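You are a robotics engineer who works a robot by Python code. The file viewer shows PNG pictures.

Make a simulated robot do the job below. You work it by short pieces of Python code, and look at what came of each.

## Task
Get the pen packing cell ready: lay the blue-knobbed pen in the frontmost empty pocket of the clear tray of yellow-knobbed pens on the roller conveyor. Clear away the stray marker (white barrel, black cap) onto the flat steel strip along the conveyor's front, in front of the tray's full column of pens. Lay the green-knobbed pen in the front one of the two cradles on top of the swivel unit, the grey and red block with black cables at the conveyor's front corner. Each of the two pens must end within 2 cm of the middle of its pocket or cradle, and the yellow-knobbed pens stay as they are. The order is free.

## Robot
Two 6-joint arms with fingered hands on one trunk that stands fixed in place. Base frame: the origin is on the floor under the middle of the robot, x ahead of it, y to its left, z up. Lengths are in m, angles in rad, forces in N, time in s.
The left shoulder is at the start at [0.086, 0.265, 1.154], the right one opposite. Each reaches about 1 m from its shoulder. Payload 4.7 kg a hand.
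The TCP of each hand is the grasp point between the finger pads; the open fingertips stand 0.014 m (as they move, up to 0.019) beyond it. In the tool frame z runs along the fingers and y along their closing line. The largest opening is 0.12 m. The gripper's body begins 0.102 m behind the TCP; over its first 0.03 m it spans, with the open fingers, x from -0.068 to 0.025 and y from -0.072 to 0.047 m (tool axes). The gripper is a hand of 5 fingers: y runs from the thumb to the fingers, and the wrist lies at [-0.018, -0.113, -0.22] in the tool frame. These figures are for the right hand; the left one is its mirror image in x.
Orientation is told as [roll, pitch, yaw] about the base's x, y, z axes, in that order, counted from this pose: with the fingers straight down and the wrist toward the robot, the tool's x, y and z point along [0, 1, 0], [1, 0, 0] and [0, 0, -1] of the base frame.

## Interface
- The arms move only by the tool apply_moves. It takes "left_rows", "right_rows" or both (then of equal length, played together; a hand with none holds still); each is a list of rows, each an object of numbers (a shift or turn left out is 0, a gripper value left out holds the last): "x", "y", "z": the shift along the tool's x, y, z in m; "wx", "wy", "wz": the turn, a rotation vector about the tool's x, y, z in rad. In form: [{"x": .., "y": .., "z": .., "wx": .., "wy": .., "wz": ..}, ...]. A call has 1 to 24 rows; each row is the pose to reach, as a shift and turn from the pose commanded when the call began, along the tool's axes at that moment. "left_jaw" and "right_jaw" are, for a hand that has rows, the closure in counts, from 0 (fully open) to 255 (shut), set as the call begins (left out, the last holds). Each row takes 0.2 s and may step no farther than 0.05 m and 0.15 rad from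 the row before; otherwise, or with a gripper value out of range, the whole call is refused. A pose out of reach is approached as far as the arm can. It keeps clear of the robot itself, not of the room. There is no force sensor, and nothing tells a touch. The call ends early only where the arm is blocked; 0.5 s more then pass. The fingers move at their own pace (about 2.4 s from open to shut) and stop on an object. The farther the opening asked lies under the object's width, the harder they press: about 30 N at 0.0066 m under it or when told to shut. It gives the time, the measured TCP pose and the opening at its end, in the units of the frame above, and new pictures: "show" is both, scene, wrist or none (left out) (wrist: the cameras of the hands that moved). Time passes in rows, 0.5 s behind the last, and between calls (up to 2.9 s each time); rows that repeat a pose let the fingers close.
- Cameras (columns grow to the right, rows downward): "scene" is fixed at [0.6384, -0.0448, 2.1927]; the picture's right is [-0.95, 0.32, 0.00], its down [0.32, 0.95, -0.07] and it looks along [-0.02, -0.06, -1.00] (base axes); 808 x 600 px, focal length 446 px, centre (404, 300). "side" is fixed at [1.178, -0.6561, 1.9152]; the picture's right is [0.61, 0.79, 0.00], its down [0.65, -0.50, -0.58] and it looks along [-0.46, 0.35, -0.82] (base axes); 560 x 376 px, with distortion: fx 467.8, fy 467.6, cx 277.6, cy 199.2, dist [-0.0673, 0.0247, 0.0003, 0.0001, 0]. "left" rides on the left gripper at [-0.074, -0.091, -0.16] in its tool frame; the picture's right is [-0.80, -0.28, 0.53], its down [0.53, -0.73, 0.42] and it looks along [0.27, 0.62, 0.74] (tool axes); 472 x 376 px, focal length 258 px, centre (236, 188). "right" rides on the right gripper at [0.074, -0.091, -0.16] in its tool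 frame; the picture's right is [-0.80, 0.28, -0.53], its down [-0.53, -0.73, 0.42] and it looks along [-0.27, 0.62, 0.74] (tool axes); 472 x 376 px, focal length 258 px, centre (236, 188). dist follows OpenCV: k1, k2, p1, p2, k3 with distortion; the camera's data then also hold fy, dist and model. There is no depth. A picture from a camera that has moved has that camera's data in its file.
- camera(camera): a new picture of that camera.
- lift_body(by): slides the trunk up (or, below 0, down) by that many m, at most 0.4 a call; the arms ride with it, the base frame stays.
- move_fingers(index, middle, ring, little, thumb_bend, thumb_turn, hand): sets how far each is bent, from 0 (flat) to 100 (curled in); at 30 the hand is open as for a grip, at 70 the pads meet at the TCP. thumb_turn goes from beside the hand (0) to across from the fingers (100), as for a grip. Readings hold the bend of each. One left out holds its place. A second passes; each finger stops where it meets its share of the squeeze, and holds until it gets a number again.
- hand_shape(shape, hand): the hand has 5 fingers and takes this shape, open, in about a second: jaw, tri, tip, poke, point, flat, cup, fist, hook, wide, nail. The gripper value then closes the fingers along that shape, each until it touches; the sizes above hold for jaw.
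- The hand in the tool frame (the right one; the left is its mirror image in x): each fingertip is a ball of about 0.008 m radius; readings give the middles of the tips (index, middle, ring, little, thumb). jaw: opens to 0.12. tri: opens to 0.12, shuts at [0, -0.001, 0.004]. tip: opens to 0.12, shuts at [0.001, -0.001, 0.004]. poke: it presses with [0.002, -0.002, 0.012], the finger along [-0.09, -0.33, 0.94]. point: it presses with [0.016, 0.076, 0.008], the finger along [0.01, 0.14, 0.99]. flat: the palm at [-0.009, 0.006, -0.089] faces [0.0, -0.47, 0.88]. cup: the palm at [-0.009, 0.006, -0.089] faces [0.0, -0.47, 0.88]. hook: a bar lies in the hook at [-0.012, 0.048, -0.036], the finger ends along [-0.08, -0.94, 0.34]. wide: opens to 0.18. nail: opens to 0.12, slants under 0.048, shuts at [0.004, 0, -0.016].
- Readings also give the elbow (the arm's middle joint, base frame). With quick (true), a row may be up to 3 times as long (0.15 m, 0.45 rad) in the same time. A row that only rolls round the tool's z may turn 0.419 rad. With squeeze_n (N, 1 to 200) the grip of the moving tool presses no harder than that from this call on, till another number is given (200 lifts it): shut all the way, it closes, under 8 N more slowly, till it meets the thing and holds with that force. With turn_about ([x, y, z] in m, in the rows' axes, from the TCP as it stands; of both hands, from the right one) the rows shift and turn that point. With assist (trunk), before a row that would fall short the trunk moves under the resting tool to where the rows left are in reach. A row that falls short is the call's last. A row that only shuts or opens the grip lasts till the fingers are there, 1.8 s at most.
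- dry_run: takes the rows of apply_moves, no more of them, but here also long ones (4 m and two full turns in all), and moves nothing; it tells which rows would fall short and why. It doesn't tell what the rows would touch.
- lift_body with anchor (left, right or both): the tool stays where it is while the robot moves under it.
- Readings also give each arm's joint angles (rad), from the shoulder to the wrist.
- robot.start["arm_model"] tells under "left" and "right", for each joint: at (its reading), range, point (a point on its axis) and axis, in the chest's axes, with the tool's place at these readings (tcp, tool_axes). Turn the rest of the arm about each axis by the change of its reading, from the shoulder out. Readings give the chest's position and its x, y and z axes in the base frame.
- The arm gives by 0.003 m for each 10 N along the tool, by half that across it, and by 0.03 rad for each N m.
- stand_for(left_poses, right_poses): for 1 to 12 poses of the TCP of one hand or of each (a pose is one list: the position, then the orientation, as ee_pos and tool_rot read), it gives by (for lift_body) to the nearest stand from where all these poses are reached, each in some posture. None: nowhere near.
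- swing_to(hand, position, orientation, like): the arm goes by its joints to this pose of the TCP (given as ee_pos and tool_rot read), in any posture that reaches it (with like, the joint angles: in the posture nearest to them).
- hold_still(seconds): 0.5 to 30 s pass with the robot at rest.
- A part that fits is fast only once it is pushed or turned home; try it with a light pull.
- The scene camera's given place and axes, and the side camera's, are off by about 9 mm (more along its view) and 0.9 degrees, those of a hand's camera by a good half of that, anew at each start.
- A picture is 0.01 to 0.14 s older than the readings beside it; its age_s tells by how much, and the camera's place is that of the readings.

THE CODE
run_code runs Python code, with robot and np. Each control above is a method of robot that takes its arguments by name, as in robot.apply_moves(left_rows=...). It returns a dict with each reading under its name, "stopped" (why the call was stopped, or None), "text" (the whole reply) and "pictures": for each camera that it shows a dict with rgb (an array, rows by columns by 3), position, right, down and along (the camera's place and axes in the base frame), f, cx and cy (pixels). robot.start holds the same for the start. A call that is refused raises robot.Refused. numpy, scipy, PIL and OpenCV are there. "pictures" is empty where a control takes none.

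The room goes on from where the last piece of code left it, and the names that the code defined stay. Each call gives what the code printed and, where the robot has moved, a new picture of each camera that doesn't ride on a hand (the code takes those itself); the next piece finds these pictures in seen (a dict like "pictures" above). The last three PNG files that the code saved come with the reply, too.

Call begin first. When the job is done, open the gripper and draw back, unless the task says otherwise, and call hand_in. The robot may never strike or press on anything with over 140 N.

Request:
begin()

```text
The code runs in /workdir/runs/start0.
time_s: 0.0
left_ee_pos: [0.6864, 0.4952, 1.0306]
left_tool_rot: [0.0, 0.003, 0.0]
left_gripper_width: 0.1195
left_shape: jaw
left_bend: [30.0, 30.0, 30.0, 30.0, 30.0, 97.0]
left_fingertips: [[-0.0067, 0.068, 0.0036], [0.0127, 0.069, 0.0052], [0.0329, 0.0693, 0.0001], [0.0509, 0.0675, -0.0221], [-0.0004, -0.0695, 0.0025]]
left_joint angles: [0.775, 0.99, 0.0, 1.696, 0.942, -1.747, 0.312]
left_elbow: [0.3401, 0.5866, 1.0298]
right_ee_pos: [0.4568, -0.4769, 1.2349]
right_tool_rot: [0.0, 0.002, 0.0]
right_gripper_width: 0.1199
right_shape: jaw
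right_bend: [30.0, 30.0, 30.0, 30.0, 30.0, 97.0]
right_fingertips: [[0.0065, 0.0677, 0.0036], [-0.0135, 0.0683, 0.0044], [-0.0325, 0.0687, -0.0001], [-0.0517, 0.067, -0.0219], [0.0004, -0.0691, 0.0035]]
right_joint angles: [0.693, 1.901, 0.0, 2.04, -1.321, 1.471, -2.498]
right_elbow: [0.1014, -0.6655, 1.3077]
trunk travel left (down, up): [-0.624, 0.316]
chest position: [0.0039, -0.0009, 1.1465]
chest axes: [[1.0, 0.0002, -0.0033], [-0.0002, 1.0, 0.0002], [0.0033, -0.0002, 1.0]]
at 0 s; pictures: scene, side
```

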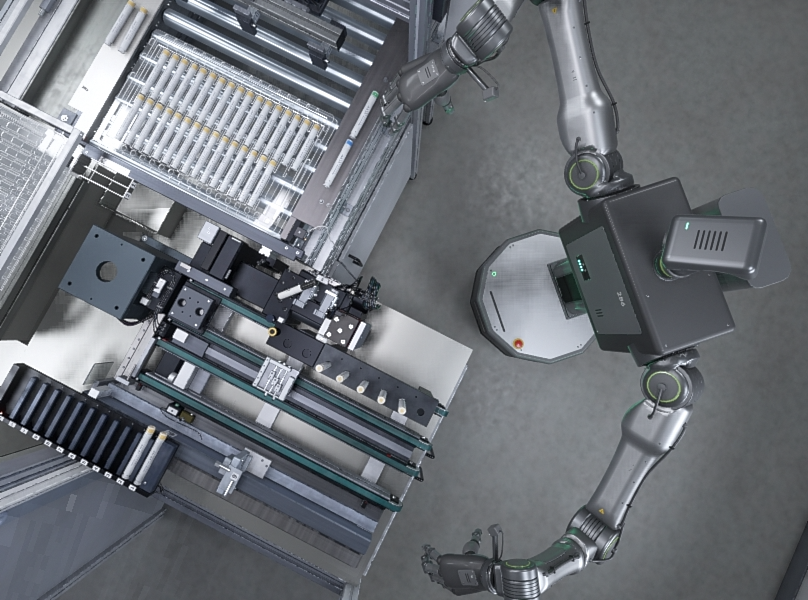

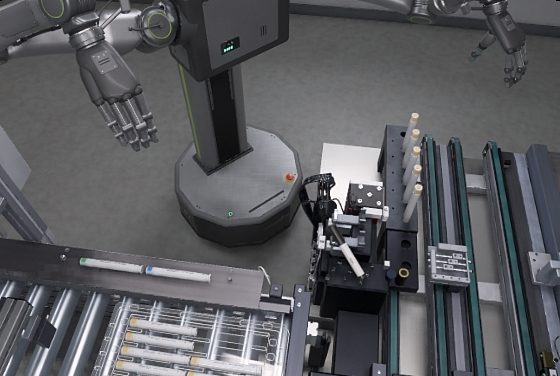

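```python
from PIL import Image
import cv2, json
print(robot.start.keys())
print(robot.start['text'])
for k,v in robot.start['pictures'].items():
    print(k,{a:b for a,b in v.items() if a!='rgb'})
def crop(p,box,s,name):
    rgb=p['rgb'] if isinstance(p,dict) else p
    im=Image.fromarray(rgb).crop(box); im=im.resize((int(im.width*s),int(im.height*s)),Image.LANCZOS); im.save(name)
S=robot.start['pictures']
crop(S['scene'],(200,60,420,280),4.5,'a.png')
crop(S['scene'],(230,220,410,400),5.5,'b.png')
crop(S['side'],(270,150,450,330),5.5,'c.png')
print(robot.start['arm_model'])
```

```text
dict_keys(['stopped', 'text', 'time_s', 'left_ee_pos', 'left_tool_rot', 'left_gripper_width', 'left_shape', 'left_bend', 'left_fingertips', 'left_joint angles', 'left_elbow', 'right_ee_pos', 'right_tool_rot', 'right_gripper_width', 'right_shape', 'right_bend', 'right_fingertips', 'right_joint angles', 'right_elbow', 'trunk travel left (down, up)', 'chest position', 'chest axes', 'pictures', 'arm_model'])
time_s: 0.0
left_ee_pos: [0.6864, 0.4952, 1.0306]
left_tool_rot: [0.0, 0.003, 0.0]
left_gripper_width: 0.1195
left_shape: jaw
left_bend: [30.0, 30.0, 30.0, 30.0, 30.0, 97.0]
left_fingertips: [[-0.0067, 0.068, 0.0036], [0.0127, 0.069, 0.0052], [0.0329, 0.0693, 0.0001], [0.0509, 0.0675, -0.0221], [-0.0004, -0.0695, 0.0025]]
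left_joint angles: [0.775, 0.99, 0.0, 1.696, 0.942, -1.747, 0.312]
left_elbow: [0.3401, 0.5866, 1.0298]
right_ee_pos: [0.4568, -0.4769, 1.2349]
right_tool_rot: [0.0, 0.002, 0.0]
right_gripper_width: 0.1199
right_shape: jaw
right_bend: [30.0, 30.0, 30.0, 30.0, 30.0, 97.0]
right_fingertips: [[0.0065, 0.0677, 0.0036], [-0.0135, 0.0683, 0.0044], [-0.0325, 0.0687, -0.0001], [-0.0517, 0.067, -0.0219], [0.0004, -0.0691, 0.0035]]
right_joint angles: [0.693, 1.901, 0.0, 2.04, -1.321, 1.471, -2.498]
right_elbow: [0.1014, -0.6655, 1.3077]
trunk travel left (down, up): [-0.624, 0.316]
chest position: [0.0039, -0.0009, 1.1465]
chest axes: [[1.0, 0.0002, -0.0033], [-0.0002, 1.0, 0.0002], [0.0033, -0.0002, 1.0]]
scene {'position': array([ 0.6384, -0.0448,  2.1927]), 'right': array([-0.9485,  0.3167,  0.    ]), 'down': array([ 0.316 ,  0.9465, -0.0653]), 'along': array([-0.0207, -0.062 , -0.9979]), 'f': 446.4, 'cx': 404.0, 'cy': 300.0, 'age_s': 0.03}
right {'position': array([ 0.3667, -0.401 ,  1.3939]), 'right': array([ 0.2816, -0.804 ,  0.5238]), 'down': array([-0.7328, -0.5326, -0.4234]), 'along': array([ 0.6194, -0.2647, -0.7391]), 'f': 257.8, 'cx': 236.0, 'cy': 188.0, 'age_s': 0.039}
left {'position': array([0.5954, 0.4216, 1.1906]), 'right': array([-0.2791, -0.8045, -0.5243]), 'down': array([-0.7329,  0.5313, -0.4251]), 'along': array([ 0.6205,  0.2656, -0.7378]), 'f': 257.8, 'cx': 236.0, 'cy': 188.0, 'age_s': 0.04}
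side {'position': array([ 1.178 , -0.6561,  1.9152]), 'right': array([0.6082, 0.7938, 0.    ]), 'down': array([ 0.6484, -0.4968, -0.5769]), 'along': array([-0.4579,  0.3509, -0.8168]), 'f': 467.8, 'cx': 277.6, 'cy': 199.2, 'fy': 467.6, 'dist': array([-0.0673,  0.0247,  0.0003,  0.0001,  0.    ]), 'model': 'radial', 'age_s': 0.036}
{'left': {'at': [0.77475, 0.9889, 0.0, 1.69698, 0.9423, -1.74742, 0.31172], 'range': [[-1.15192, 2.96706], [-0.40143, 2.56563], [0.0, 0.0], [0.03491, 2.51327], [-2.86234, 2.86234], [-2.00713, 2.00713], [-3.00197, 3.00197]], 'point': [[0.0662, 0.1915, 0.0005], [0.0818, 0.2651, 0.0066], [0.1511, 0.3638, -0.0366], [0.3359, 0.5873, -0.1157], [0.4228, 0.5797, -0.05], [0.5644, 0.5128, 0.107], [0.5977, 0.5128, 0.0632]], 'axis': [[0.001, -0.9554, -0.2954], [0.7124, -0.2066, 0.6707], [0.0, 0.0, 0.0], [0.4469, -0.6033, -0.6605], [-0.6386, 0.3019, -0.7078], [-0.244, -0.9518, -0.1858], [-0.6062, 0.0002, 0.7953]], 'slides': [False, False, False, False, False, False, False], 'tcp': [0.679, 0.4949, -0.1127], 'tool_axes': [[0.0001, 1.0, -0.0001], [1.0, -0.0001, 0.0055], [0.0055, -0.0001, -1.0]]}, 'right': {'at': [0.69237, 1.90031, 0.0, 2.04099, -1.32174, 1.47061, -2.49739], 'range': [[-1.15192, 2.96706], [-0.40143, 2.56563], [0.0, 0.0], [0.03491, 2.51327], [-2.86234, 2.86234], [-2.00713, 2.00713], [-3.00197, 3.00197]], 'point': [[0.0662, -0.1911, 0.0006], [0.0804, -0.2651, 0.0056], [0.0779, -0.3866, 0.0462], [0.0967, -0.6638, 0.1608], [0.1798, -0.626, 0.2209], [0.3335, -0.4935, 0.3101], [0.3668, -0.4935, 0.2664]], 'axis': [[-0.001, -0.9553, 0.2957], [-0.7676, -0.1888, -0.6125], [0.0, 0.0, 0.0], [-0.6406, 0.2557, 0.7241], [0.6933, 0.5979, 0.4022], [-0.4778, 0.7993, -0.3645], [0.6061, -0.0004, -0.7954]], 'slides': [False, False, False, False, False, False, False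], 'tcp': [0.4481, -0.4757, 0.0904], 'tool_axes': [[-0.0001, 1.0, -0.0006], [1.0, 0.0001, 0.0054], [0.0054, -0.0006, -1.0]]}}
at 0 s; pictures: a.png, b.png, c.png
```

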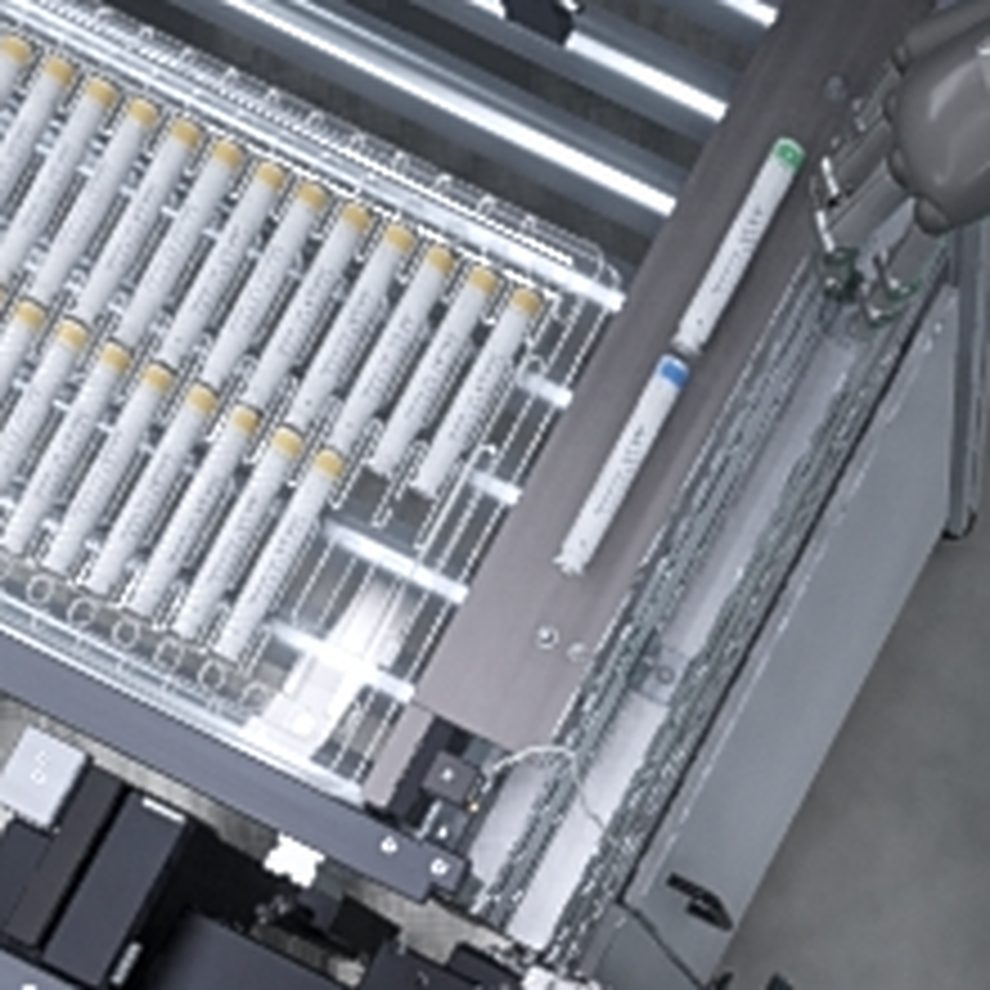

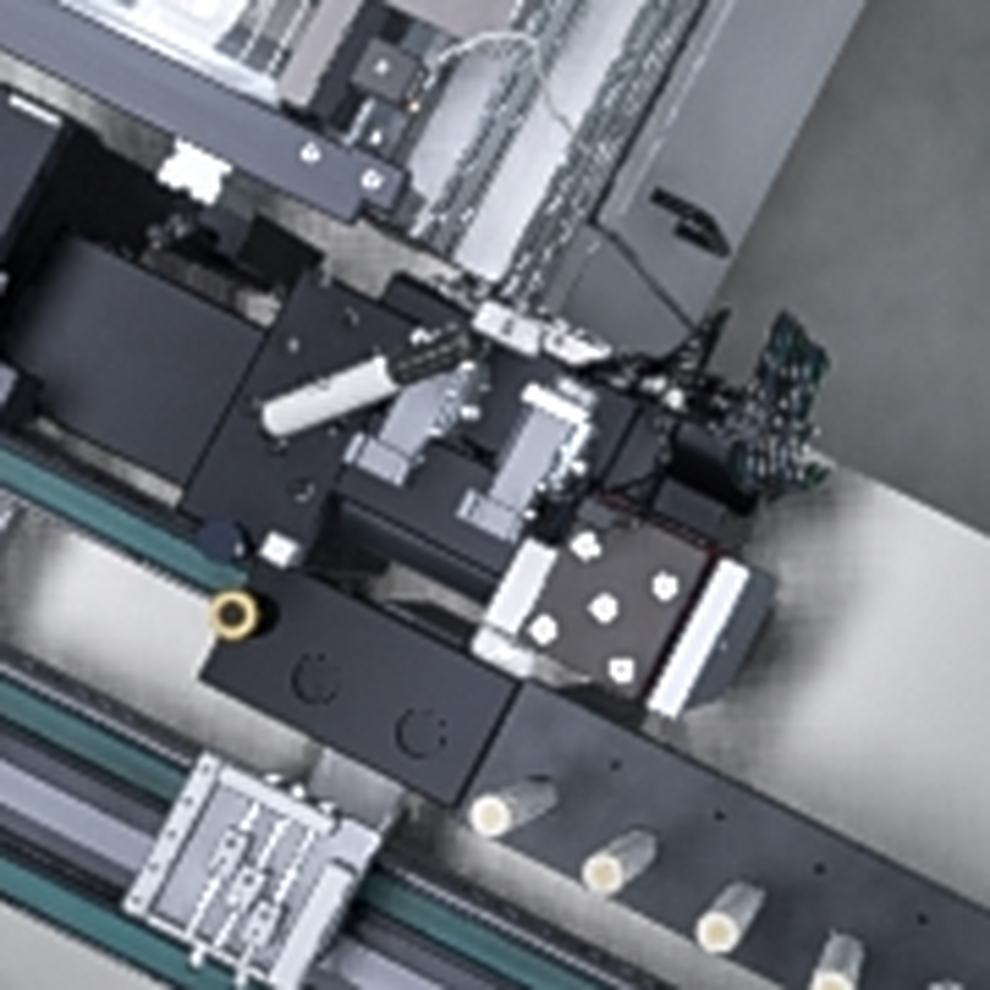

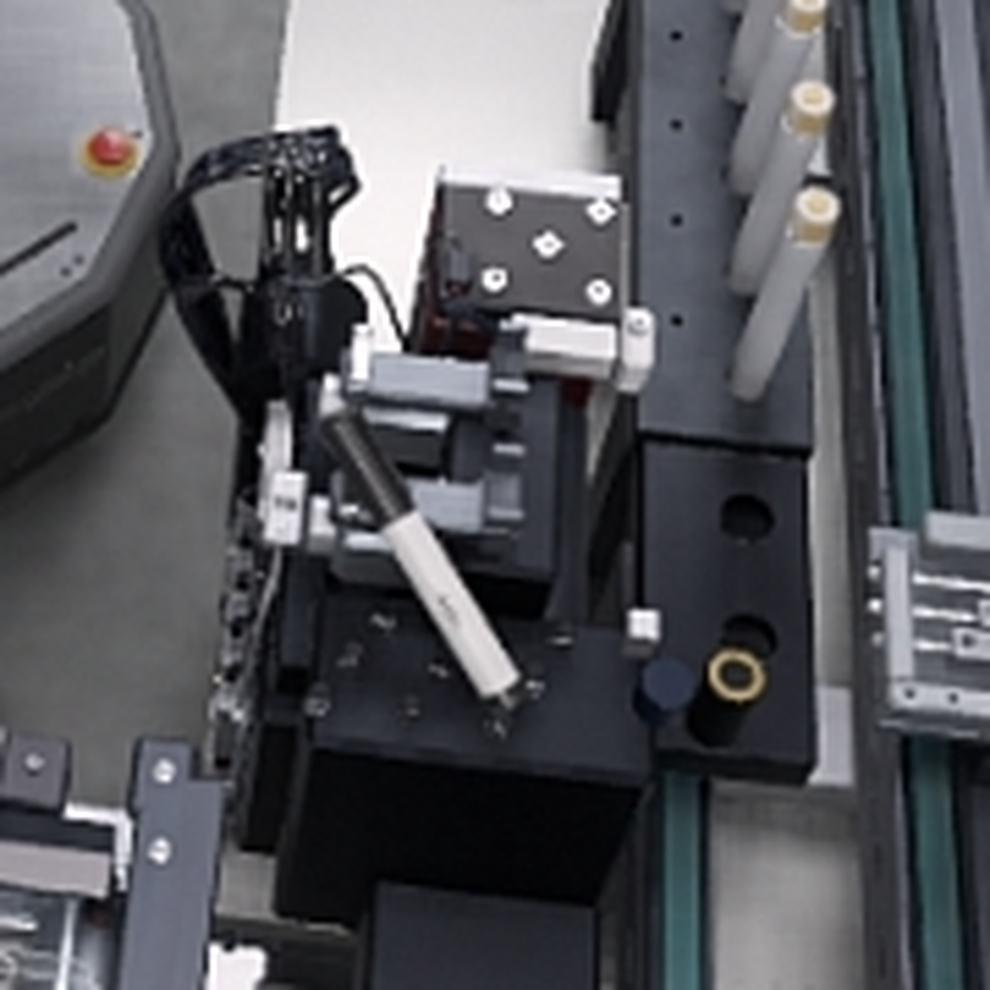

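```python
from scipy.spatial.transform import Rotation as Rot
np.set_printoptions(precision=4,suppress=True)
def ray(p,u,v):
    fx=p['f']; fy=p.get('fy',fx)
    x=(u-p['cx'])/fx; y=(v-p['cy'])/fy
    if 'dist' in p:
        K=np.array([[fx,0,p['cx']],[0,fy,p['cy']],[0,0,1.]])
        x,y=cv2.undistortPoints(np.array([[[u,v]]],float),K,np.array(p['dist'],float))[0,0]
    d=np.array(p['along'])+x*np.array(p['right'])+y*np.array(p['down'])
    return np.array(p['position']),d/np.linalg.norm(d)
def proj(p,P):
    q=np.array(P)-p['position']; z=q@p['along']; x=q@p['right']/z; y=q@p['down']/z
    if 'dist' in p:
        k1,k2,p1,p2,k3=p['dist']; r2=x*x+y*y; s=1+k1*r2+k2*r2*r2
        x,y=x*s+2*p1*x*y+p2*(r2+2*x*x), y*s+p1*(r2+2*y*y)+2*p2*x*y
    return np.array([p['cx']+p['f']*x,p['cy']+p.get('fy',p['f'])*y])
def tri(*obs):
    A=np.zeros((3,3));b=np.zeros(3);R=[]
    for p,u,v in obs:
        o,d=ray(p,u,v);M=np.eye(3)-np.outer(d,d);A+=M;b+=M@o;R.append((o,M))
    X=np.linalg.solve(A,b)
    return X,[round(float(np.linalg.norm(M@(X-o))),4) for o,M in R]
def onz(p,u,v,z):
    o,d=ray(p,u,v); return o+d*(z-o[2])/d[2]
sc,sd=S['scene'],S['side']
print('green knob',tri((sc,200+789/4.5,60+152/4.5),(sd,83,261)))
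print('blue knob',tri((sc,200+673/4.5,60+372/4.5),(sd,149,269.5)))
print('blue tip',tri((sc,200+570/4.5,60+570/4.5),(sd,211,278)))
print('marker white end',tri((sc,230+268/5.5,220+420/5.5),(sd,270+500/5.5,150+688/5.5)))
print('marker mid',tri((sc,230+390/5.5,220+372/5.5),(sd,270+400/5.5,150+522/5.5)))
print('marker cap end',tri((sc,230+472/5.5,220+340/5.5),(sd,270+335/5.5,150+420/5.5)))
print('block center',tri((sc,230+604/5.5,220+607/5.5),(sd,270+548/5.5,150+244/5.5)))
print('brass',tri((sc,230+234/5.5,220+614/5.5),(sd,270+736/5.5,150+676/5.5)))
print('front cradle',tri((sc,230+525/5.5,220+460/5.5),(sd,270+430/5.5,150+378/5.5)))
crop(S['right'],(0,0,472,376),2,'a.png')
crop(S['left'],(0,0,472,376),2,'b.png')
crop(S['side'],(60,230,320,376),4,'c.png')
```

```text
green knob (array([ 0.5031, -0.7099,  0.9537]), [0.0002, 0.0002])
blue knob (array([ 0.6174, -0.5963,  0.9551]), [0.0003, 0.0003])
blue tip (array([ 0.7192, -0.4952,  0.9529]), [0.0011, 0.0011])
marker white end (array([ 0.9309, -0.2367,  0.989 ]), [0.0008, 0.0008])
marker mid (array([ 0.8613, -0.2342,  1.0225]), [0.0003, 0.0003])
marker cap end (array([ 0.8169, -0.2329,  1.0416]), [0.0009, 0.0009])
block center (array([ 0.799 , -0.0944,  1.0255]), [0.0011, 0.0011])
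brass (array([ 0.9806, -0.1515,  0.9742]), [0.0008, 0.0008])
front cradle (array([ 0.8145, -0.1743,  1.0142]), [0.0006, 0.0006])
at 0 s; pictures: a.png, b.png, c.png
```

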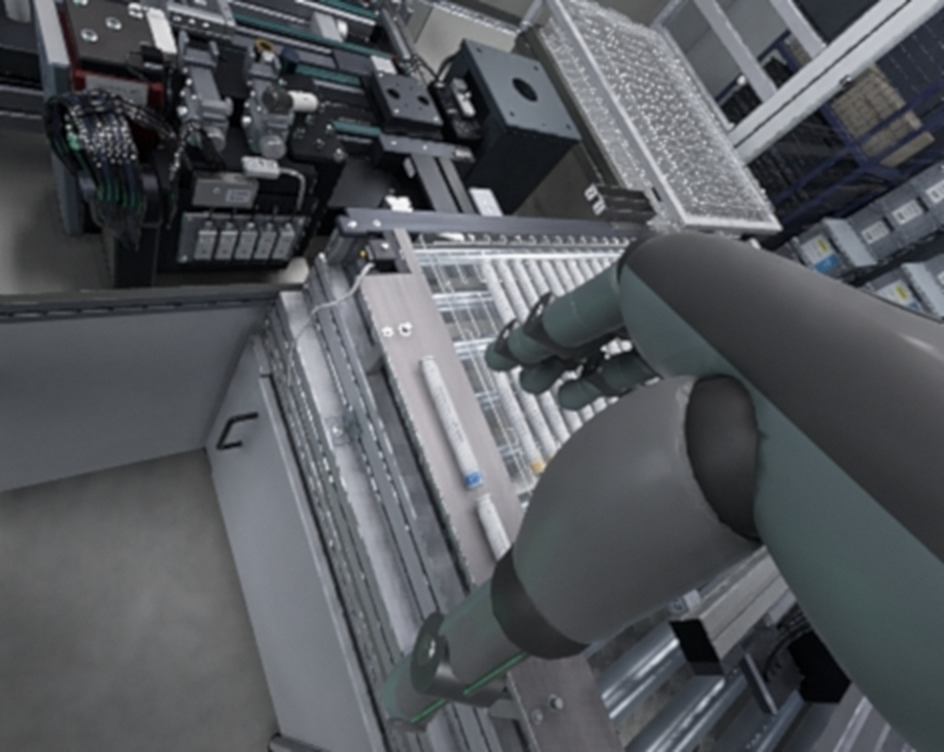

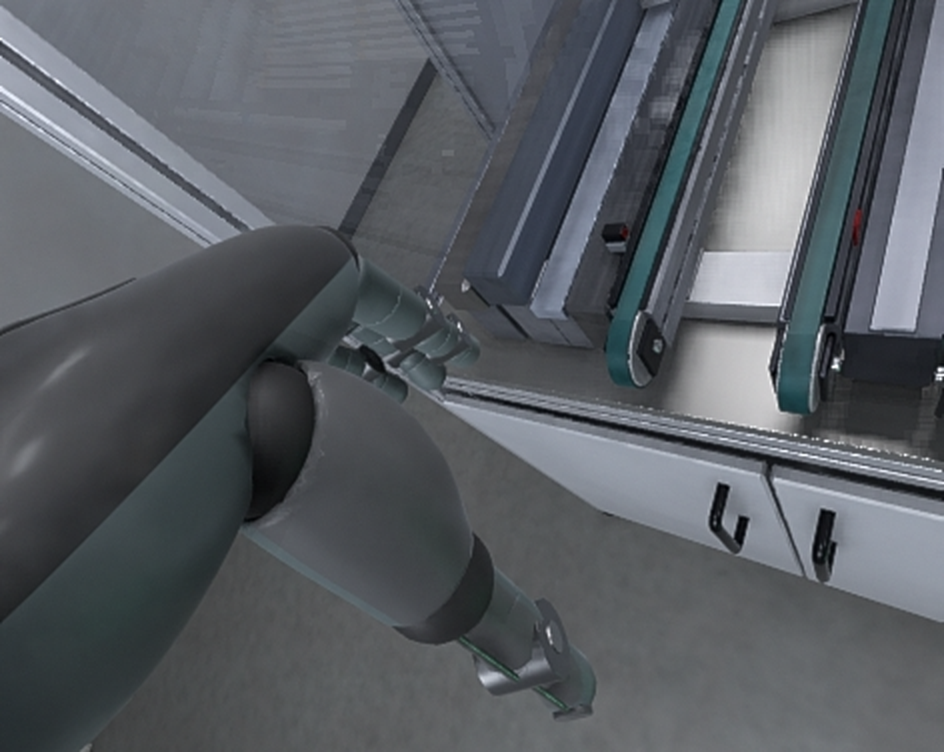

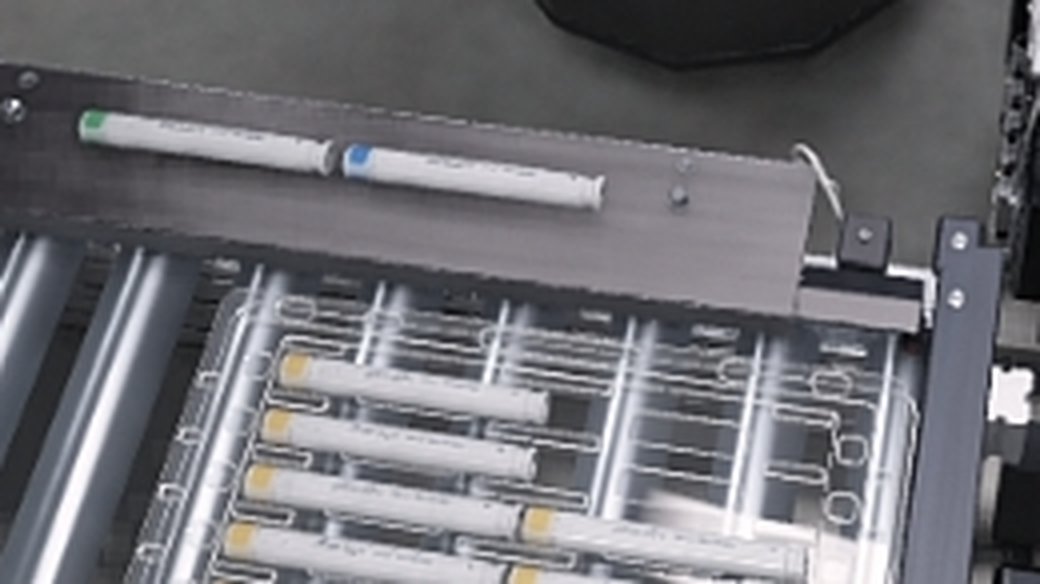

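```python
crop(sc,(200,0,640,260),2.4,'a.png')
crop(sd,(0,0,560,376),2,'b.png')
crop(sc,(80,10,360,260),4,'c.png')
```

```text
at 0 s; pictures: a.png, b.png, c.png
```

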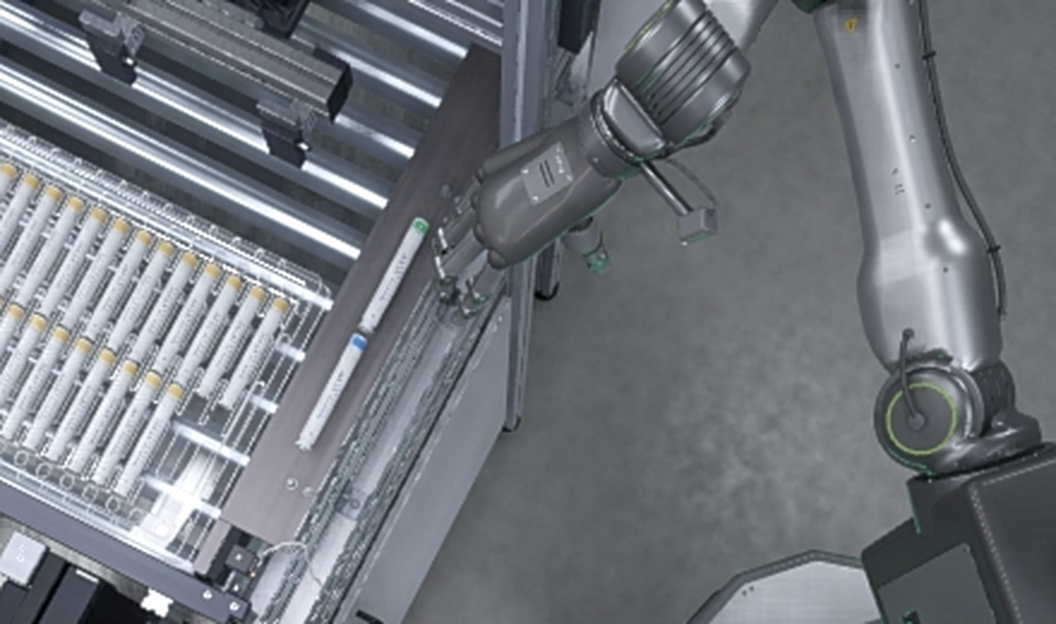

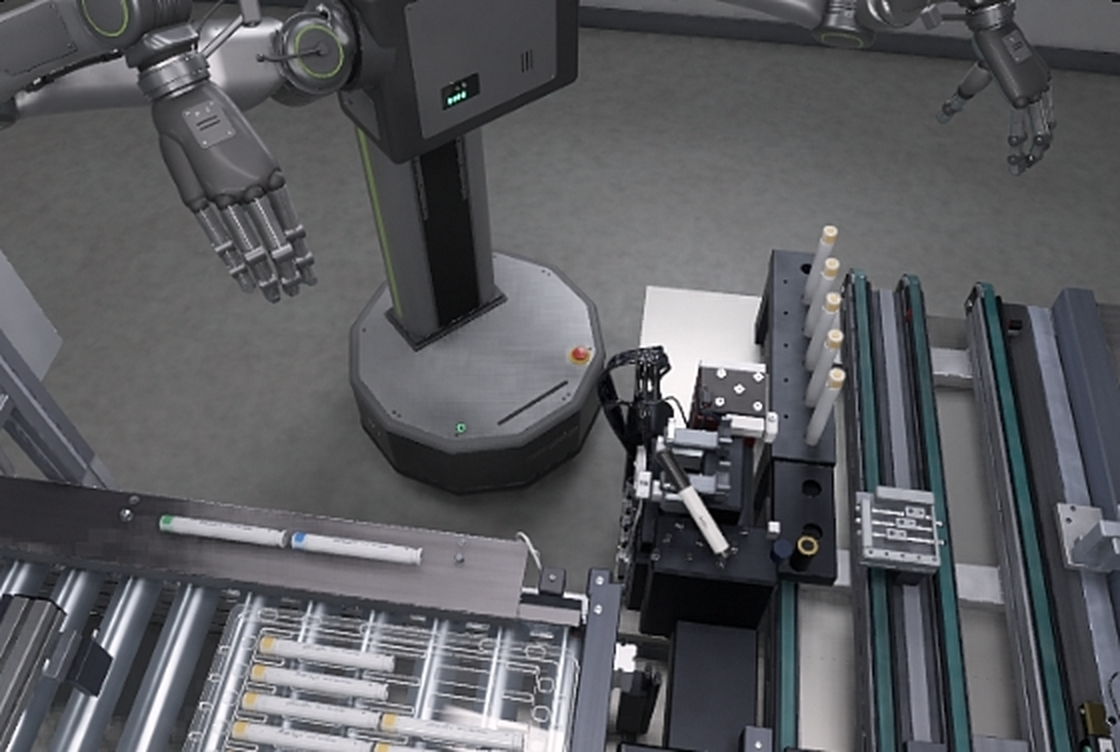

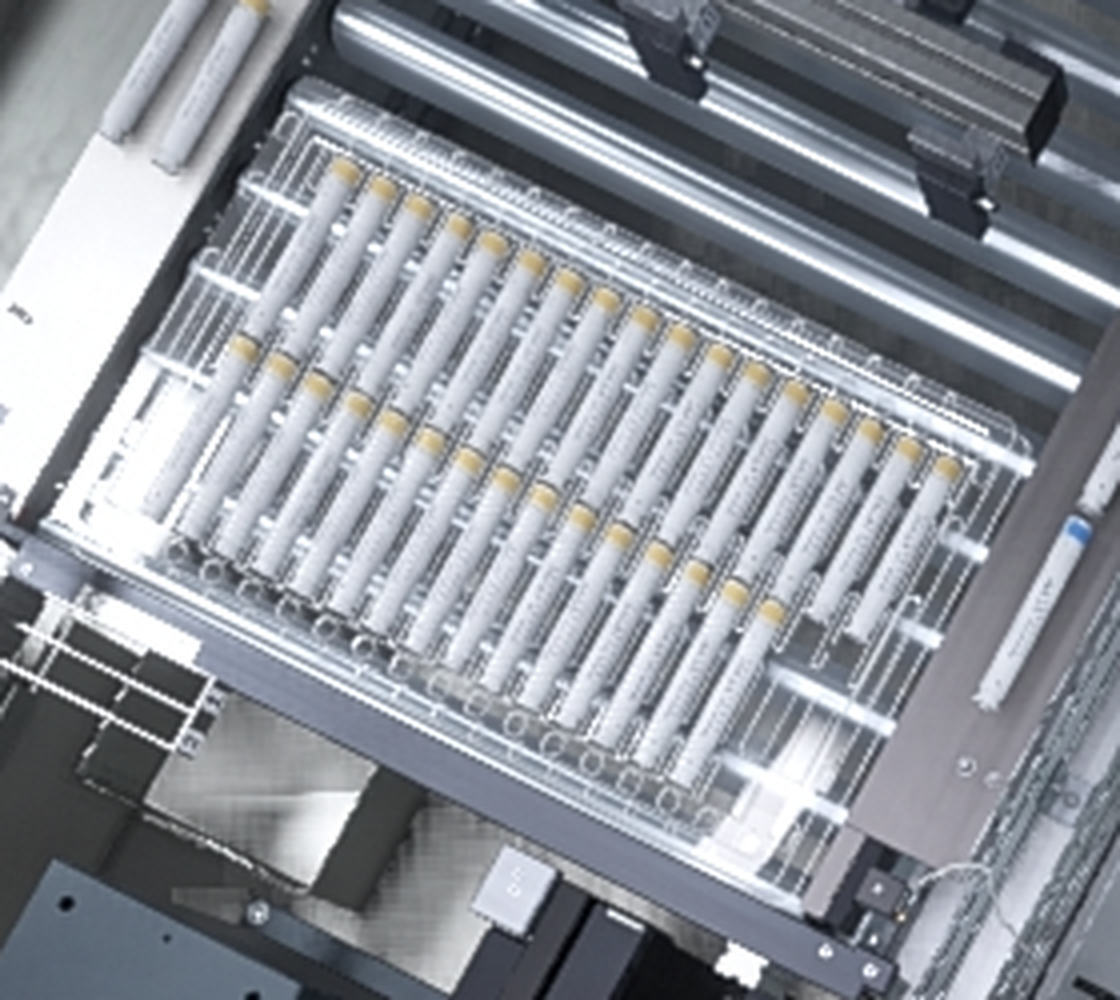

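```python
from scipy.optimize import least_squares
R0=np.array([[0,1,0],[1,0,0],[0,0,-1.]]).T
def Rof(rpy): return Rot.from_euler('xyz',rpy).as_matrix()@R0
def rpyof(R): return Rot.from_matrix(R@R0.T).as_euler('xyz')
U=np.array([1,1,0])/2**.5; V=np.array([1,-1,0])/2**.5; Z=np.array([0,0,1.])
def cell(P): P=np.array(P); return np.array([P@U,P@V,P[2]])
def base(u,v,z): return u*U+v*V+z*Z
AM=robot.start['arm_model']
last=robot.start
def fk(h,q,st=None):
    st=st or last
    m=AM[h]; T=np.eye(4); pts=[]
    for i in range(7):
        p=np.array(m['point'][i]); a=np.array(m['axis'][i])
        pts.append(T[:3,:3]@p+T[:3,3])
        if np.linalg.norm(a)>0:
            R=Rot.from_rotvec(a/np.linalg.norm(a)*(q[i]-m['at'][i])).as_matrix()
            A=np.eye(4);A[:3,:3]=R;A[:3,3]=p-R@p;T=T@A
    C=np.array(st['chest axes']).T; c=np.array(st['chest position'])
    P=C@(T[:3,:3]@m['tcp']+T[:3,3])+c; R=C@T[:3,:3]@np.array(m['tool_axes']).T
    return P,R,[C@x+c for x in pts]
def ik(h,P,R,q0=None,dz=0):
    q0=np.array(last[h+'_joint angles'] if q0 is None else q0,float); idx=[0,1,3,4,5,6]
    rg=np.array(AM[h]['range'])[idx]
    def f(x):
        q=q0.copy();q[idx]=x;p,r,_=fk(h,q)
        return np.r_[p+dz*Z-P,0.3*Rot.from_matrix(r@R.T).as_rotvec()]
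    s=least_squares(f,np.clip(q0[idx],rg[:,0]+1e-4,rg[:,1]-1e-4),bounds=(rg[:,0],rg[:,1]))
    q=q0.copy();q[idx]=s.x
    return q,np.linalg.norm(s.fun),[x+dz*Z for x in fk(h,q)[2]]
def pose(h): return np.array(last[h+'_ee_pos']),Rof(last[h+'_tool_rot'])
def mkrows(P0,R0_,wps,step=0.03,astep=0.1):
    rows=[];Pa,Ra=P0,R0_
    for P,R in wps:
        rv=Rot.from_matrix(Ra.T@R).as_rotvec()
        n=max(1,int(np.ceil(max(np.linalg.norm(P-Pa)/step,np.linalg.norm(rv)/astep))))
        for i in range(1,n+1):
            t=i/n;Pi=Pa+(P-Pa)*t;Ri=Ra@Rot.from_rotvec(rv*t).as_matrix()
            d=R0_.T@(Pi-P0);w=Rot.from_matrix(R0_.T@Ri).as_rotvec()
            rows.append(dict(x=d[0],y=d[1],z=d[2],wx=w[0],wy=w[1],wz=w[2]))
        Pa,Ra=P,R
    return [{k:float(v) for k,v in r.items()} for r in rows]
def upd(r):
    global last
    last={**last,**r}; return r
def rep(h):
    print(h,'t',last['time_s'],'pos',last[h+'_ee_pos'],'cell',cell(last[h+'_ee_pos']),'rot',last[h+'_tool_rot'],'w',last[h+'_gripper_width'],'elbow',last[h+'_elbow'],'q',last[h+'_joint angles'],'stopped',last['stopped'])
def go(h,P,R=None,step=0.03,astep=0.1,**kw):
    P=np.array(P,float)
    for it in range(4):
        P0,Rc=pose(h); Rt=Rc if R is None else R
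        rows=mkrows(P0,Rc,[(P,Rt)],step,astep)
        r=upd(robot.apply_moves(**{h+'_rows':rows[:24]},**kw))
        if r['stopped']: print('STOP',r['stopped']);break
        if len(rows)<=24: break
    rep(h); return r
for h in('left','right'):
    p,r,pts=fk(h,last[h+'_joint angles']);print(p,last[h+'_ee_pos'],pts[3],last[h+'_elbow'])
print('tray pen1 knob',cell(tri((sc,80+946/4,10+467/4),(sd,60+295/4,230+368/4))[0]))
print('tray pen1 tip',cell(tri((sc,80+858/4,10+637/4),(sd,60+548/4,230+407/4))[0]))
print('tray col2 pen3 knob',cell(tri((sc,80+772/4,10+612/4),(sd,60+540/4,230+523/4))[0]))
for n,P in dict(gk=[0.5031,-0.7099,0.9537],bk=[0.6174,-0.5963,0.9551],bt=[0.7192,-0.4952,0.9529],mw=[0.9309,-0.2367,0.989],mc=[0.8169,-0.2329,1.0416],cr=[0.8145,-0.1743,1.0142],post=[.356,-.754,0]).items(): print(n,cell(P))
Rc=Rof([0,0,-np.pi/4])
for n,P in dict(green=[0.555,-0.657,0.955],blue=[0.665,-0.548,0.955],pocket=[0.8,-0.55,0.91],cradle=[0.8145,-0.1743,1.03]).items():
  for dz in (0,0.15,0.3):
    q,e,pts=ik('right',np.array(P),Rc,dz=dz);print(n,dz,q,round(e,4),pts[3],pts[5])
```

```text
[0.6825 0.4949 1.032 ] [0.6864, 0.4952, 1.0306] [0.3391 0.5868 1.0302] [0.3401, 0.5866, 1.0298]
[ 0.4523 -0.4767  1.2358] [0.4568, -0.4769, 1.2349] [ 0.1011 -0.6646  1.3071] [0.1014, -0.6655, 1.3077]
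tray pen1 knob [0.0068 0.9746 0.9267]
tray pen1 tip [0.1481 0.9752 0.9224]
tray col2 pen3 knob [0.1595 1.0383 0.9258]
gk [-0.1462  0.8577  0.9537]
bk [0.0149 0.8582 0.9551]
bt [0.1584 0.8587 0.9529]
mw [0.4909 0.8256 0.989 ]
mc [0.413  0.7423 1.0416]
cr [0.4527 0.6992 1.0142]
post [-0.2814  0.7849  0.    ]
green 0 [ 0.2738  1.3757  0.      1.878  -2.2575  1.5945 -2.0567] 0.0 [ 0.1622 -0.6813  1.0805] [ 0.4621 -0.5895  1.1753]
green 0.15 [ 0.1371  1.1023  0.      1.8197 -2.5484  1.471  -2.1267] 0.0 [ 0.1459 -0.6462  1.1112] [ 0.4621 -0.5895  1.1753]
green 0.3 [ 0.0829  0.8326  0.      1.6057 -2.7964  1.2459 -2.2486] 0.0 [ 0.1348 -0.5821  1.1634] [ 0.4621 -0.5895  1.1753]
blue 0 [ 0.6668  0.8657  0.      1.7659 -2.7272  1.9677 -2.2842] 0.0 [ 0.3323 -0.5624  0.9676] [ 0.5721 -0.4805  1.1753]
blue 0.15 [ 0.4575  0.7308  0.      1.6995 -2.8623  1.7035 -2.2915] 0.0059 [ 0.2804 -0.5357  1.0329] [ 0.5703 -0.4866  1.1776]
blue 0.3 [ 0.3402  0.6362  0.      1.4582 -2.8623  1.3472 -2.3476] 0.0359 [ 0.2426 -0.5107  1.1371] [ 0.5663 -0.5188  1.1875]
pocket 0 [ 0.8572  0.7091  0.      1.235  -2.8623  1.6326 -2.4639] 0.0246 [ 0.4044 -0.4959  0.9829] [ 0.6946 -0.5064  1.1346]
pocket 0.15 [ 0.7202  0.6315  0.      1.0801 -2.8623  1.3418 -2.471 ] 0.0401 [ 0.3755 -0.4819  1.0737] [ 0.6938 -0.5237  1.1392]
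pocket 0.3 [ 0.995   0.5138  0.      0.0349 -2.8623  0.5863 -2.6704] 0.047 [ 0.4564 -0.41    1.2923] [ 0.7131 -0.5329  1.1298]
cradle 0 [ 1.1971  0.3231  0.      1.28   -2.8623  2.0071 -2.214 ] 0.1277 [ 0.5001 -0.3098  1.0433] [ 0.7265 -0.2425  1.2703]
cradle 0.15 [ 0.9824  0.2827  0.      1.2885 -2.8623  1.8322 -2.2347] 0.1453 [ 0.4617 -0.3195  1.1036] [ 0.7319 -0.2626  1.2801]
cradle 0.3 [ 0.8646  0.2334  0.      1.0304 -2.8623  1.4671 -2.3238] 0.1611 [ 0.4322 -0.3124  1.2054] [ 0.7513 -0.2782  1.2718]
at 0 s; pictures: none, as the robot has not moved
```

```python
qf=np.array([0.5,1.0,0,1.6,0.6,-1.6,1.0])
def Rlean(yaw,lx=0,ly=0):
    # lx: turn about tool x, ly: turn about tool y
    return Rof([0,0,yaw])@Rot.from_rotvec([0,ly,0]).as_matrix()@Rot.from_rotvec([lx,0,0]).as_matrix()
T=dict(green=(base(-0.075,0.858,0.955),Rc),greenup=(base(-0.075,0.858,1.1),Rc),blue=(base(0.085,0.858,0.955),Rc),pocket=(base(0.23,0.975,0.925),Rc),cradle=(base(0.45,0.70,1.03),Rc),cradleup=(base(0.45,0.70,1.13),Rc),
 marker=(np.array([0.865,-0.234,1.02]),Rlean(-np.pi/2,0,0.15)),marker2=(np.array([0.865,-0.234,1.02]),Rlean(-np.pi/2,0,0.3)),mplace=(base(0.08,0.858,0.955),Rlean(-np.pi/4,0,0.6)))
for n,(P,R) in T.items():
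  for dz in (0.1,0.2,0.3):
    q,e,pts=ik('right',P,R,qf,dz=dz);print(n,dz,q.round(2),round(e,4),'elb',pts[3].round(3),'wr',pts[5].round(3))
```

```text
green 0.1 [ 0.17  1.21  0.    1.85  0.7  -1.51  1.05] 0.0 elb [ 0.149 -0.664  1.104] wr [ 0.461 -0.592  1.175]
green 0.2 [ 0.11  1.01  0.    1.76  0.51 -1.4   0.97] 0.0 elb [ 0.139 -0.628  1.126] wr [ 0.461 -0.592  1.175]
green 0.3 [ 0.08  0.84  0.    1.6   0.35 -1.24  0.89] 0.0 elb [ 0.133 -0.584  1.165] wr [ 0.461 -0.592  1.175]
greenup 0.1 [ 0.33  1.45  0.    1.86  0.97 -1.62  1.08] 0.0 elb [ 0.165 -0.685  1.214] wr [ 0.461 -0.592  1.32 ]
greenup 0.2 [ 0.2   1.29  0.    1.87  0.79 -1.54  1.08] 0.0 elb [ 0.154 -0.674  1.241] wr [ 0.461 -0.592  1.32 ]
greenup 0.3 [ 0.13  1.1   0.    1.81  0.59 -1.46  1.01] 0.0 elb [ 0.143 -0.646  1.26 ] wr [ 0.461 -0.592  1.32 ]
blue 0.1 [ 0.52  0.76  0.    1.74  0.3  -1.81  0.85] 0.0 elb [ 0.301 -0.542  1.006] wr [ 0.574 -0.479  1.175]
blue 0.2 [ 0.42  0.65  0.    1.64  0.18 -1.61  0.83] 0.0 elb [ 0.271 -0.513  1.055] wr [ 0.574 -0.479  1.175]
blue 0.3 [ 0.35  0.55  0.    1.48  0.08 -1.38  0.82] 0.0 elb [ 0.251 -0.48   1.12 ] wr [ 0.574 -0.479  1.175]
pocket 0.1 [ 0.93  0.54  0.    0.9   0.04 -1.38  0.7 ] 0.0 elb [ 0.441 -0.426  1.074] wr [ 0.759 -0.459  1.145]
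pocket 0.2 [ 0.9   0.48  0.    0.7  -0.01 -1.15  0.74] 0.0 elb [ 0.436 -0.408  1.15 ] wr [ 0.759 -0.459  1.145]
pocket 0.3 [ 1.01  0.42  0.    0.17 -0.1  -0.71  0.83] 0.0075 elb [ 0.464 -0.374  1.282] wr [ 0.751 -0.457  1.147]
cradle 0.1 [ 1.08  0.03  0.    1.26 -0.41 -1.91  0.84] 0.0 elb [ 0.467 -0.203  1.065] wr [ 0.72  -0.109  1.25 ]
cradle 0.2 [ 0.95 -0.02  0.    1.21 -0.45 -1.74  0.9 ] 0.0 elb [ 0.436 -0.199  1.115] wr [ 0.72  -0.109  1.25 ]
cradle 0.3 [ 0.86 -0.05  0.    1.07 -0.49 -1.53  0.99] 0.0 elb [ 0.412 -0.196  1.184] wr [ 0.72  -0.109  1.25 ]
cradleup 0.1 [ 1.24  0.08  0.    1.21 -0.36 -2.01  0.81] 0.0089 elb [ 0.496 -0.207  1.134] wr [ 0.726 -0.108  1.346]
cradleup 0.2 [ 1.08  0.03  0.    1.26 -0.41 -1.91  0.84] 0.0 elb [ 0.467 -0.203  1.165] wr [ 0.72  -0.109  1.35 ]
cradleup 0.3 [ 0.95 -0.02  0.    1.21 -0.45 -1.74  0.9 ] 0.0 elb [ 0.436 -0.199  1.215] wr [ 0.72  -0.109  1.35 ]
marker 0.1 [ 1.32  0.1   0.    0.63 -0.44 -1.86  1.69] 0.0 elb [ 0.504 -0.202  1.167] wr [ 0.814 -0.121  1.235]
marker 0.2 [ 1.25  0.06  0.    0.47 -0.44 -1.68  1.81] 0.0 elb [ 0.495 -0.196  1.237] wr [ 0.814 -0.121  1.235]
marker 0.3 [ 1.25  0.03  0.    0.17 -0.46 -1.4   1.96] 0.012 elb [ 0.493 -0.184  1.335] wr [ 0.8   -0.125  1.238]
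marker2 0.1 [ 1.19  0.07  0.    0.9  -0.51 -1.88  1.7 ] 0.0 elb [ 0.489 -0.209  1.111] wr [ 0.783 -0.121  1.225]
marker2 0.2 [ 1.09  0.04  0.    0.8  -0.53 -1.71  1.81] 0.0 elb [ 0.471 -0.205  1.172] wr [ 0.783 -0.121  1.225]
marker2 0.3 [ 1.08  0.01  0.    0.52 -0.54 -1.47  1.97] 0.0 elb [ 0.467 -0.197  1.267] wr [ 0.783 -0.121  1.225]
mplace 0.1 [ 0.21  1.02  0.    1.81  0.73 -1.11  1.3 ] 0.0 elb [ 0.175 -0.627  1.038] wr [ 0.485 -0.568  1.127]
mplace 0.2 [ 0.15  0.85  0.    1.68  0.62 -0.97  1.18] 0.0 elb [ 0.162 -0.587  1.076] wr [ 0.485 -0.568  1.127]
mplace 0.3 [ 0.14  0.71  0.    1.49  0.57 -0.79  1.03] 0.0 elb [ 0.158 -0.543  1.13 ] wr [ 0.485 -0.568  1.127]
at 0 s; pictures: none, as the robot has not moved
```

```python
r=go('right',[0.5,-0.37,1.235])
r=upd(robot.lift_body(by=0.2)); rep('right'); print(last['chest position'])
P=np.array([0.55,-0.40,1.33])
q,e,pts=ik('right',P,Rc,qf); print(q,e,pts[3])
# preview of the joint path
q0=np.array(last['right_joint angles'])
for t in np.linspace(0,1,9):
    p,R,pts=fk('right',q0+(q-q0)*t); print(round(t,2),p.round(3),pts[3].round(3),pts[5].round(3))
```

```text
right t 2.6 pos [0.4849, -0.397, 1.2356] cell [0.0622 0.6236 1.2356] rot [0.001, -0.002, 0.001] w 0.1196 elbow [0.0545, -0.5012, 1.5079] q [0.192, 2.553, 0.0, 2.065, -0.883, 0.738, -2.658] stopped None
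right t 5.7 pos [0.4853, -0.3971, 1.4329] cell [0.0624 0.624  1.4329] rot [0.001, 0.0, 0.001] w 0.1196 elbow [0.0563, -0.5058, 1.7044] q [0.194, 2.553, 0.0, 2.065, -0.881, 0.738, -2.658] stopped None
[0.0037, 0.0002, 1.3463]
[ 0.7531  1.3325  0.      2.265   1.2268 -2.0071  1.4804] 0.09475794960033398 [ 0.2584 -0.6555  1.3298]
0.0 [ 0.481 -0.397  1.436] [ 0.054 -0.503  1.704] [ 0.366 -0.415  1.656]
0.12 [ 0.523 -0.306  1.515] [ 0.051 -0.554  1.664] [ 0.357 -0.44   1.642]
0.25 [ 0.549 -0.306  1.635] [ 0.056 -0.598  1.618] [ 0.353 -0.459  1.624]
0.38 [ 0.564 -0.392  1.709] [ 0.071 -0.634  1.567] [ 0.353 -0.471  1.605]
0.5 [ 0.58  -0.501  1.691] [ 0.095 -0.66   1.515] [ 0.357 -0.476  1.585]
0.62 [ 0.593 -0.564  1.597] [ 0.127 -0.676  1.464] [ 0.363 -0.474  1.567]
0.75 [ 0.591 -0.558  1.478] [ 0.166 -0.68   1.414] [ 0.372 -0.465  1.55 ]
0.88 [ 0.567 -0.507  1.38 ] [ 0.21  -0.674  1.369] [ 0.382 -0.45   1.536]
1.0 [ 0.522 -0.449  1.315] [ 0.258 -0.655  1.33 ] [ 0.392 -0.429  1.526]
at 6 s; pictures: scene, side
```

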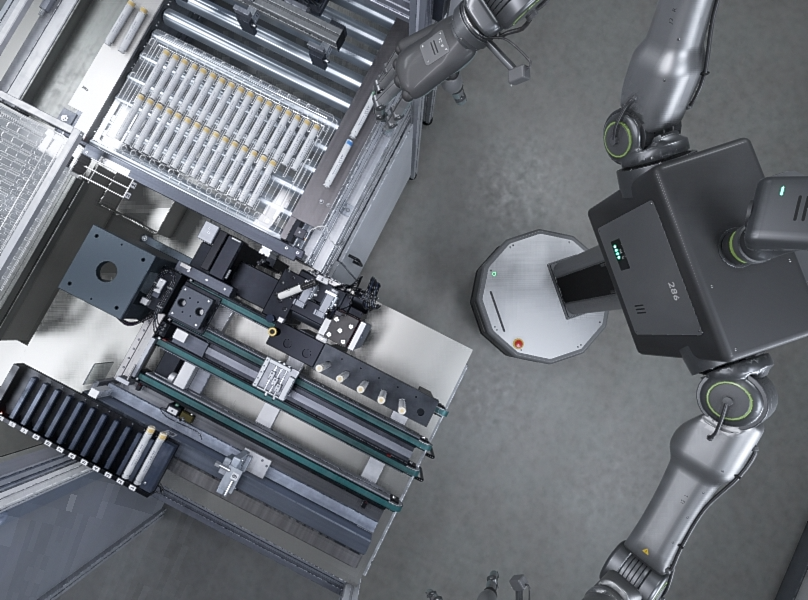

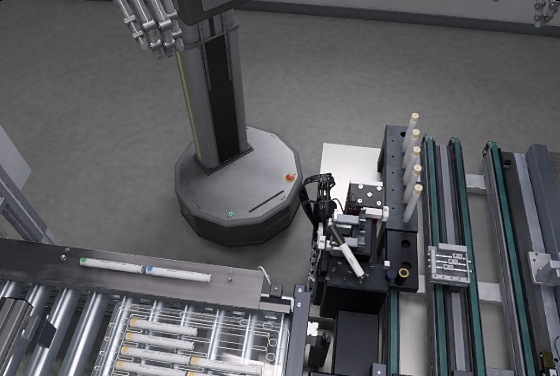

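```python
for P in ([0.70,-0.42,1.2],[0.72,-0.40,1.18],[0.66,-0.5,1.2]):
    P=np.array(P)
    q,e,pts=ik('right',P,Rc,qf); print(P,q,e,pts[3])
    for t in np.linspace(0,1,7):
        p,R,pts=fk('right',q0+(q-q0)*t); print('  ',round(t,2),p.round(3),pts[3].round(3),pts[5].round(3))
w=robot.camera(camera='right'); print(w.keys())
crop(w['pictures']['right'],(0,0,472,376),2,'a.png')
```

```text
[ 0.7  -0.42  1.2 ] [ 0.8211  0.6189  0.      1.746   0.1934 -2.0071  0.7948] 0.05094396839814344 [ 0.4049 -0.467   1.152 ]
   0.0 [ 0.481 -0.397  1.436] [ 0.054 -0.503  1.704] [ 0.366 -0.415  1.656]
   0.17 [ 0.558 -0.34   1.568] [ 0.063 -0.602  1.612] [ 0.37  -0.488  1.633]
   0.33 [ 0.581 -0.439  1.714] [ 0.102 -0.665  1.501] [ 0.392 -0.541  1.588]
   0.5 [ 0.599 -0.624  1.706] [ 0.167 -0.683  1.386] [ 0.435 -0.562  1.53 ]
   0.67 [ 0.653 -0.724  1.533] [ 0.249 -0.654  1.282] [ 0.493 -0.544  1.471]
   0.83 [ 0.716 -0.644  1.319] [ 0.334 -0.579  1.202] [ 0.556 -0.484  1.422]
   1.0 [ 0.727 -0.439  1.181] [ 0.405 -0.467  1.152] [ 0.61  -0.384  1.393]
[ 0.72 -0.4   1.18] [ 0.8502  0.5115  0.      1.6843  0.0476 -2.0071  0.7508] 0.038475316866364004 [ 0.4216 -0.4241  1.1408]
   0.0 [ 0.481 -0.397  1.436] [ 0.054 -0.503  1.704] [ 0.366 -0.415  1.656]
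   0.17 [ 0.561 -0.346  1.57 ] [ 0.065 -0.607  1.607] [ 0.371 -0.494  1.633]
   0.33 [ 0.583 -0.449  1.715] [ 0.108 -0.67   1.488] [ 0.398 -0.549  1.583]
   0.5 [ 0.601 -0.636  1.702] [ 0.18  -0.682  1.367] [ 0.447 -0.569  1.519]
   0.67 [ 0.661 -0.73   1.521] [ 0.267 -0.641  1.261] [ 0.512 -0.543  1.455]
   0.83 [ 0.731 -0.638  1.303] [ 0.354 -0.551  1.183] [ 0.581 -0.469  1.405]
   1.0 [ 0.744 -0.412  1.164] [ 0.422 -0.424  1.141] [ 0.634 -0.349  1.378]
[ 0.66 -0.5   1.2 ] [ 0.7137  0.8709  0.      1.8373  0.4751 -2.0071  0.9042] 0.029676499859811814 [ 0.3441 -0.5593  1.1812]
   0.0 [ 0.481 -0.397  1.436] [ 0.054 -0.503  1.704] [ 0.366 -0.415  1.656]
   0.17 [ 0.555 -0.332  1.562] [ 0.061 -0.591  1.626] [ 0.368 -0.478  1.635]
   0.33 [ 0.582 -0.424  1.707] [ 0.089 -0.653  1.531] [ 0.384 -0.526  1.596]
   0.5 [ 0.598 -0.608  1.705] [ 0.138 -0.682  1.429] [ 0.415 -0.552  1.547]
   0.67 [ 0.633 -0.72   1.541] [ 0.202 -0.676  1.332] [ 0.458 -0.55   1.494]
   0.83 [ 0.669 -0.672  1.333] [ 0.274 -0.634  1.246] [ 0.508 -0.519  1.445]
   1.0 [ 0.666 -0.514  1.191] [ 0.344 -0.559  1.181] [ 0.558 -0.458  1.408]
dict_keys(['stopped', 'text', 'taken', 'pictures'])
at 6 s; pictures: a.png
```

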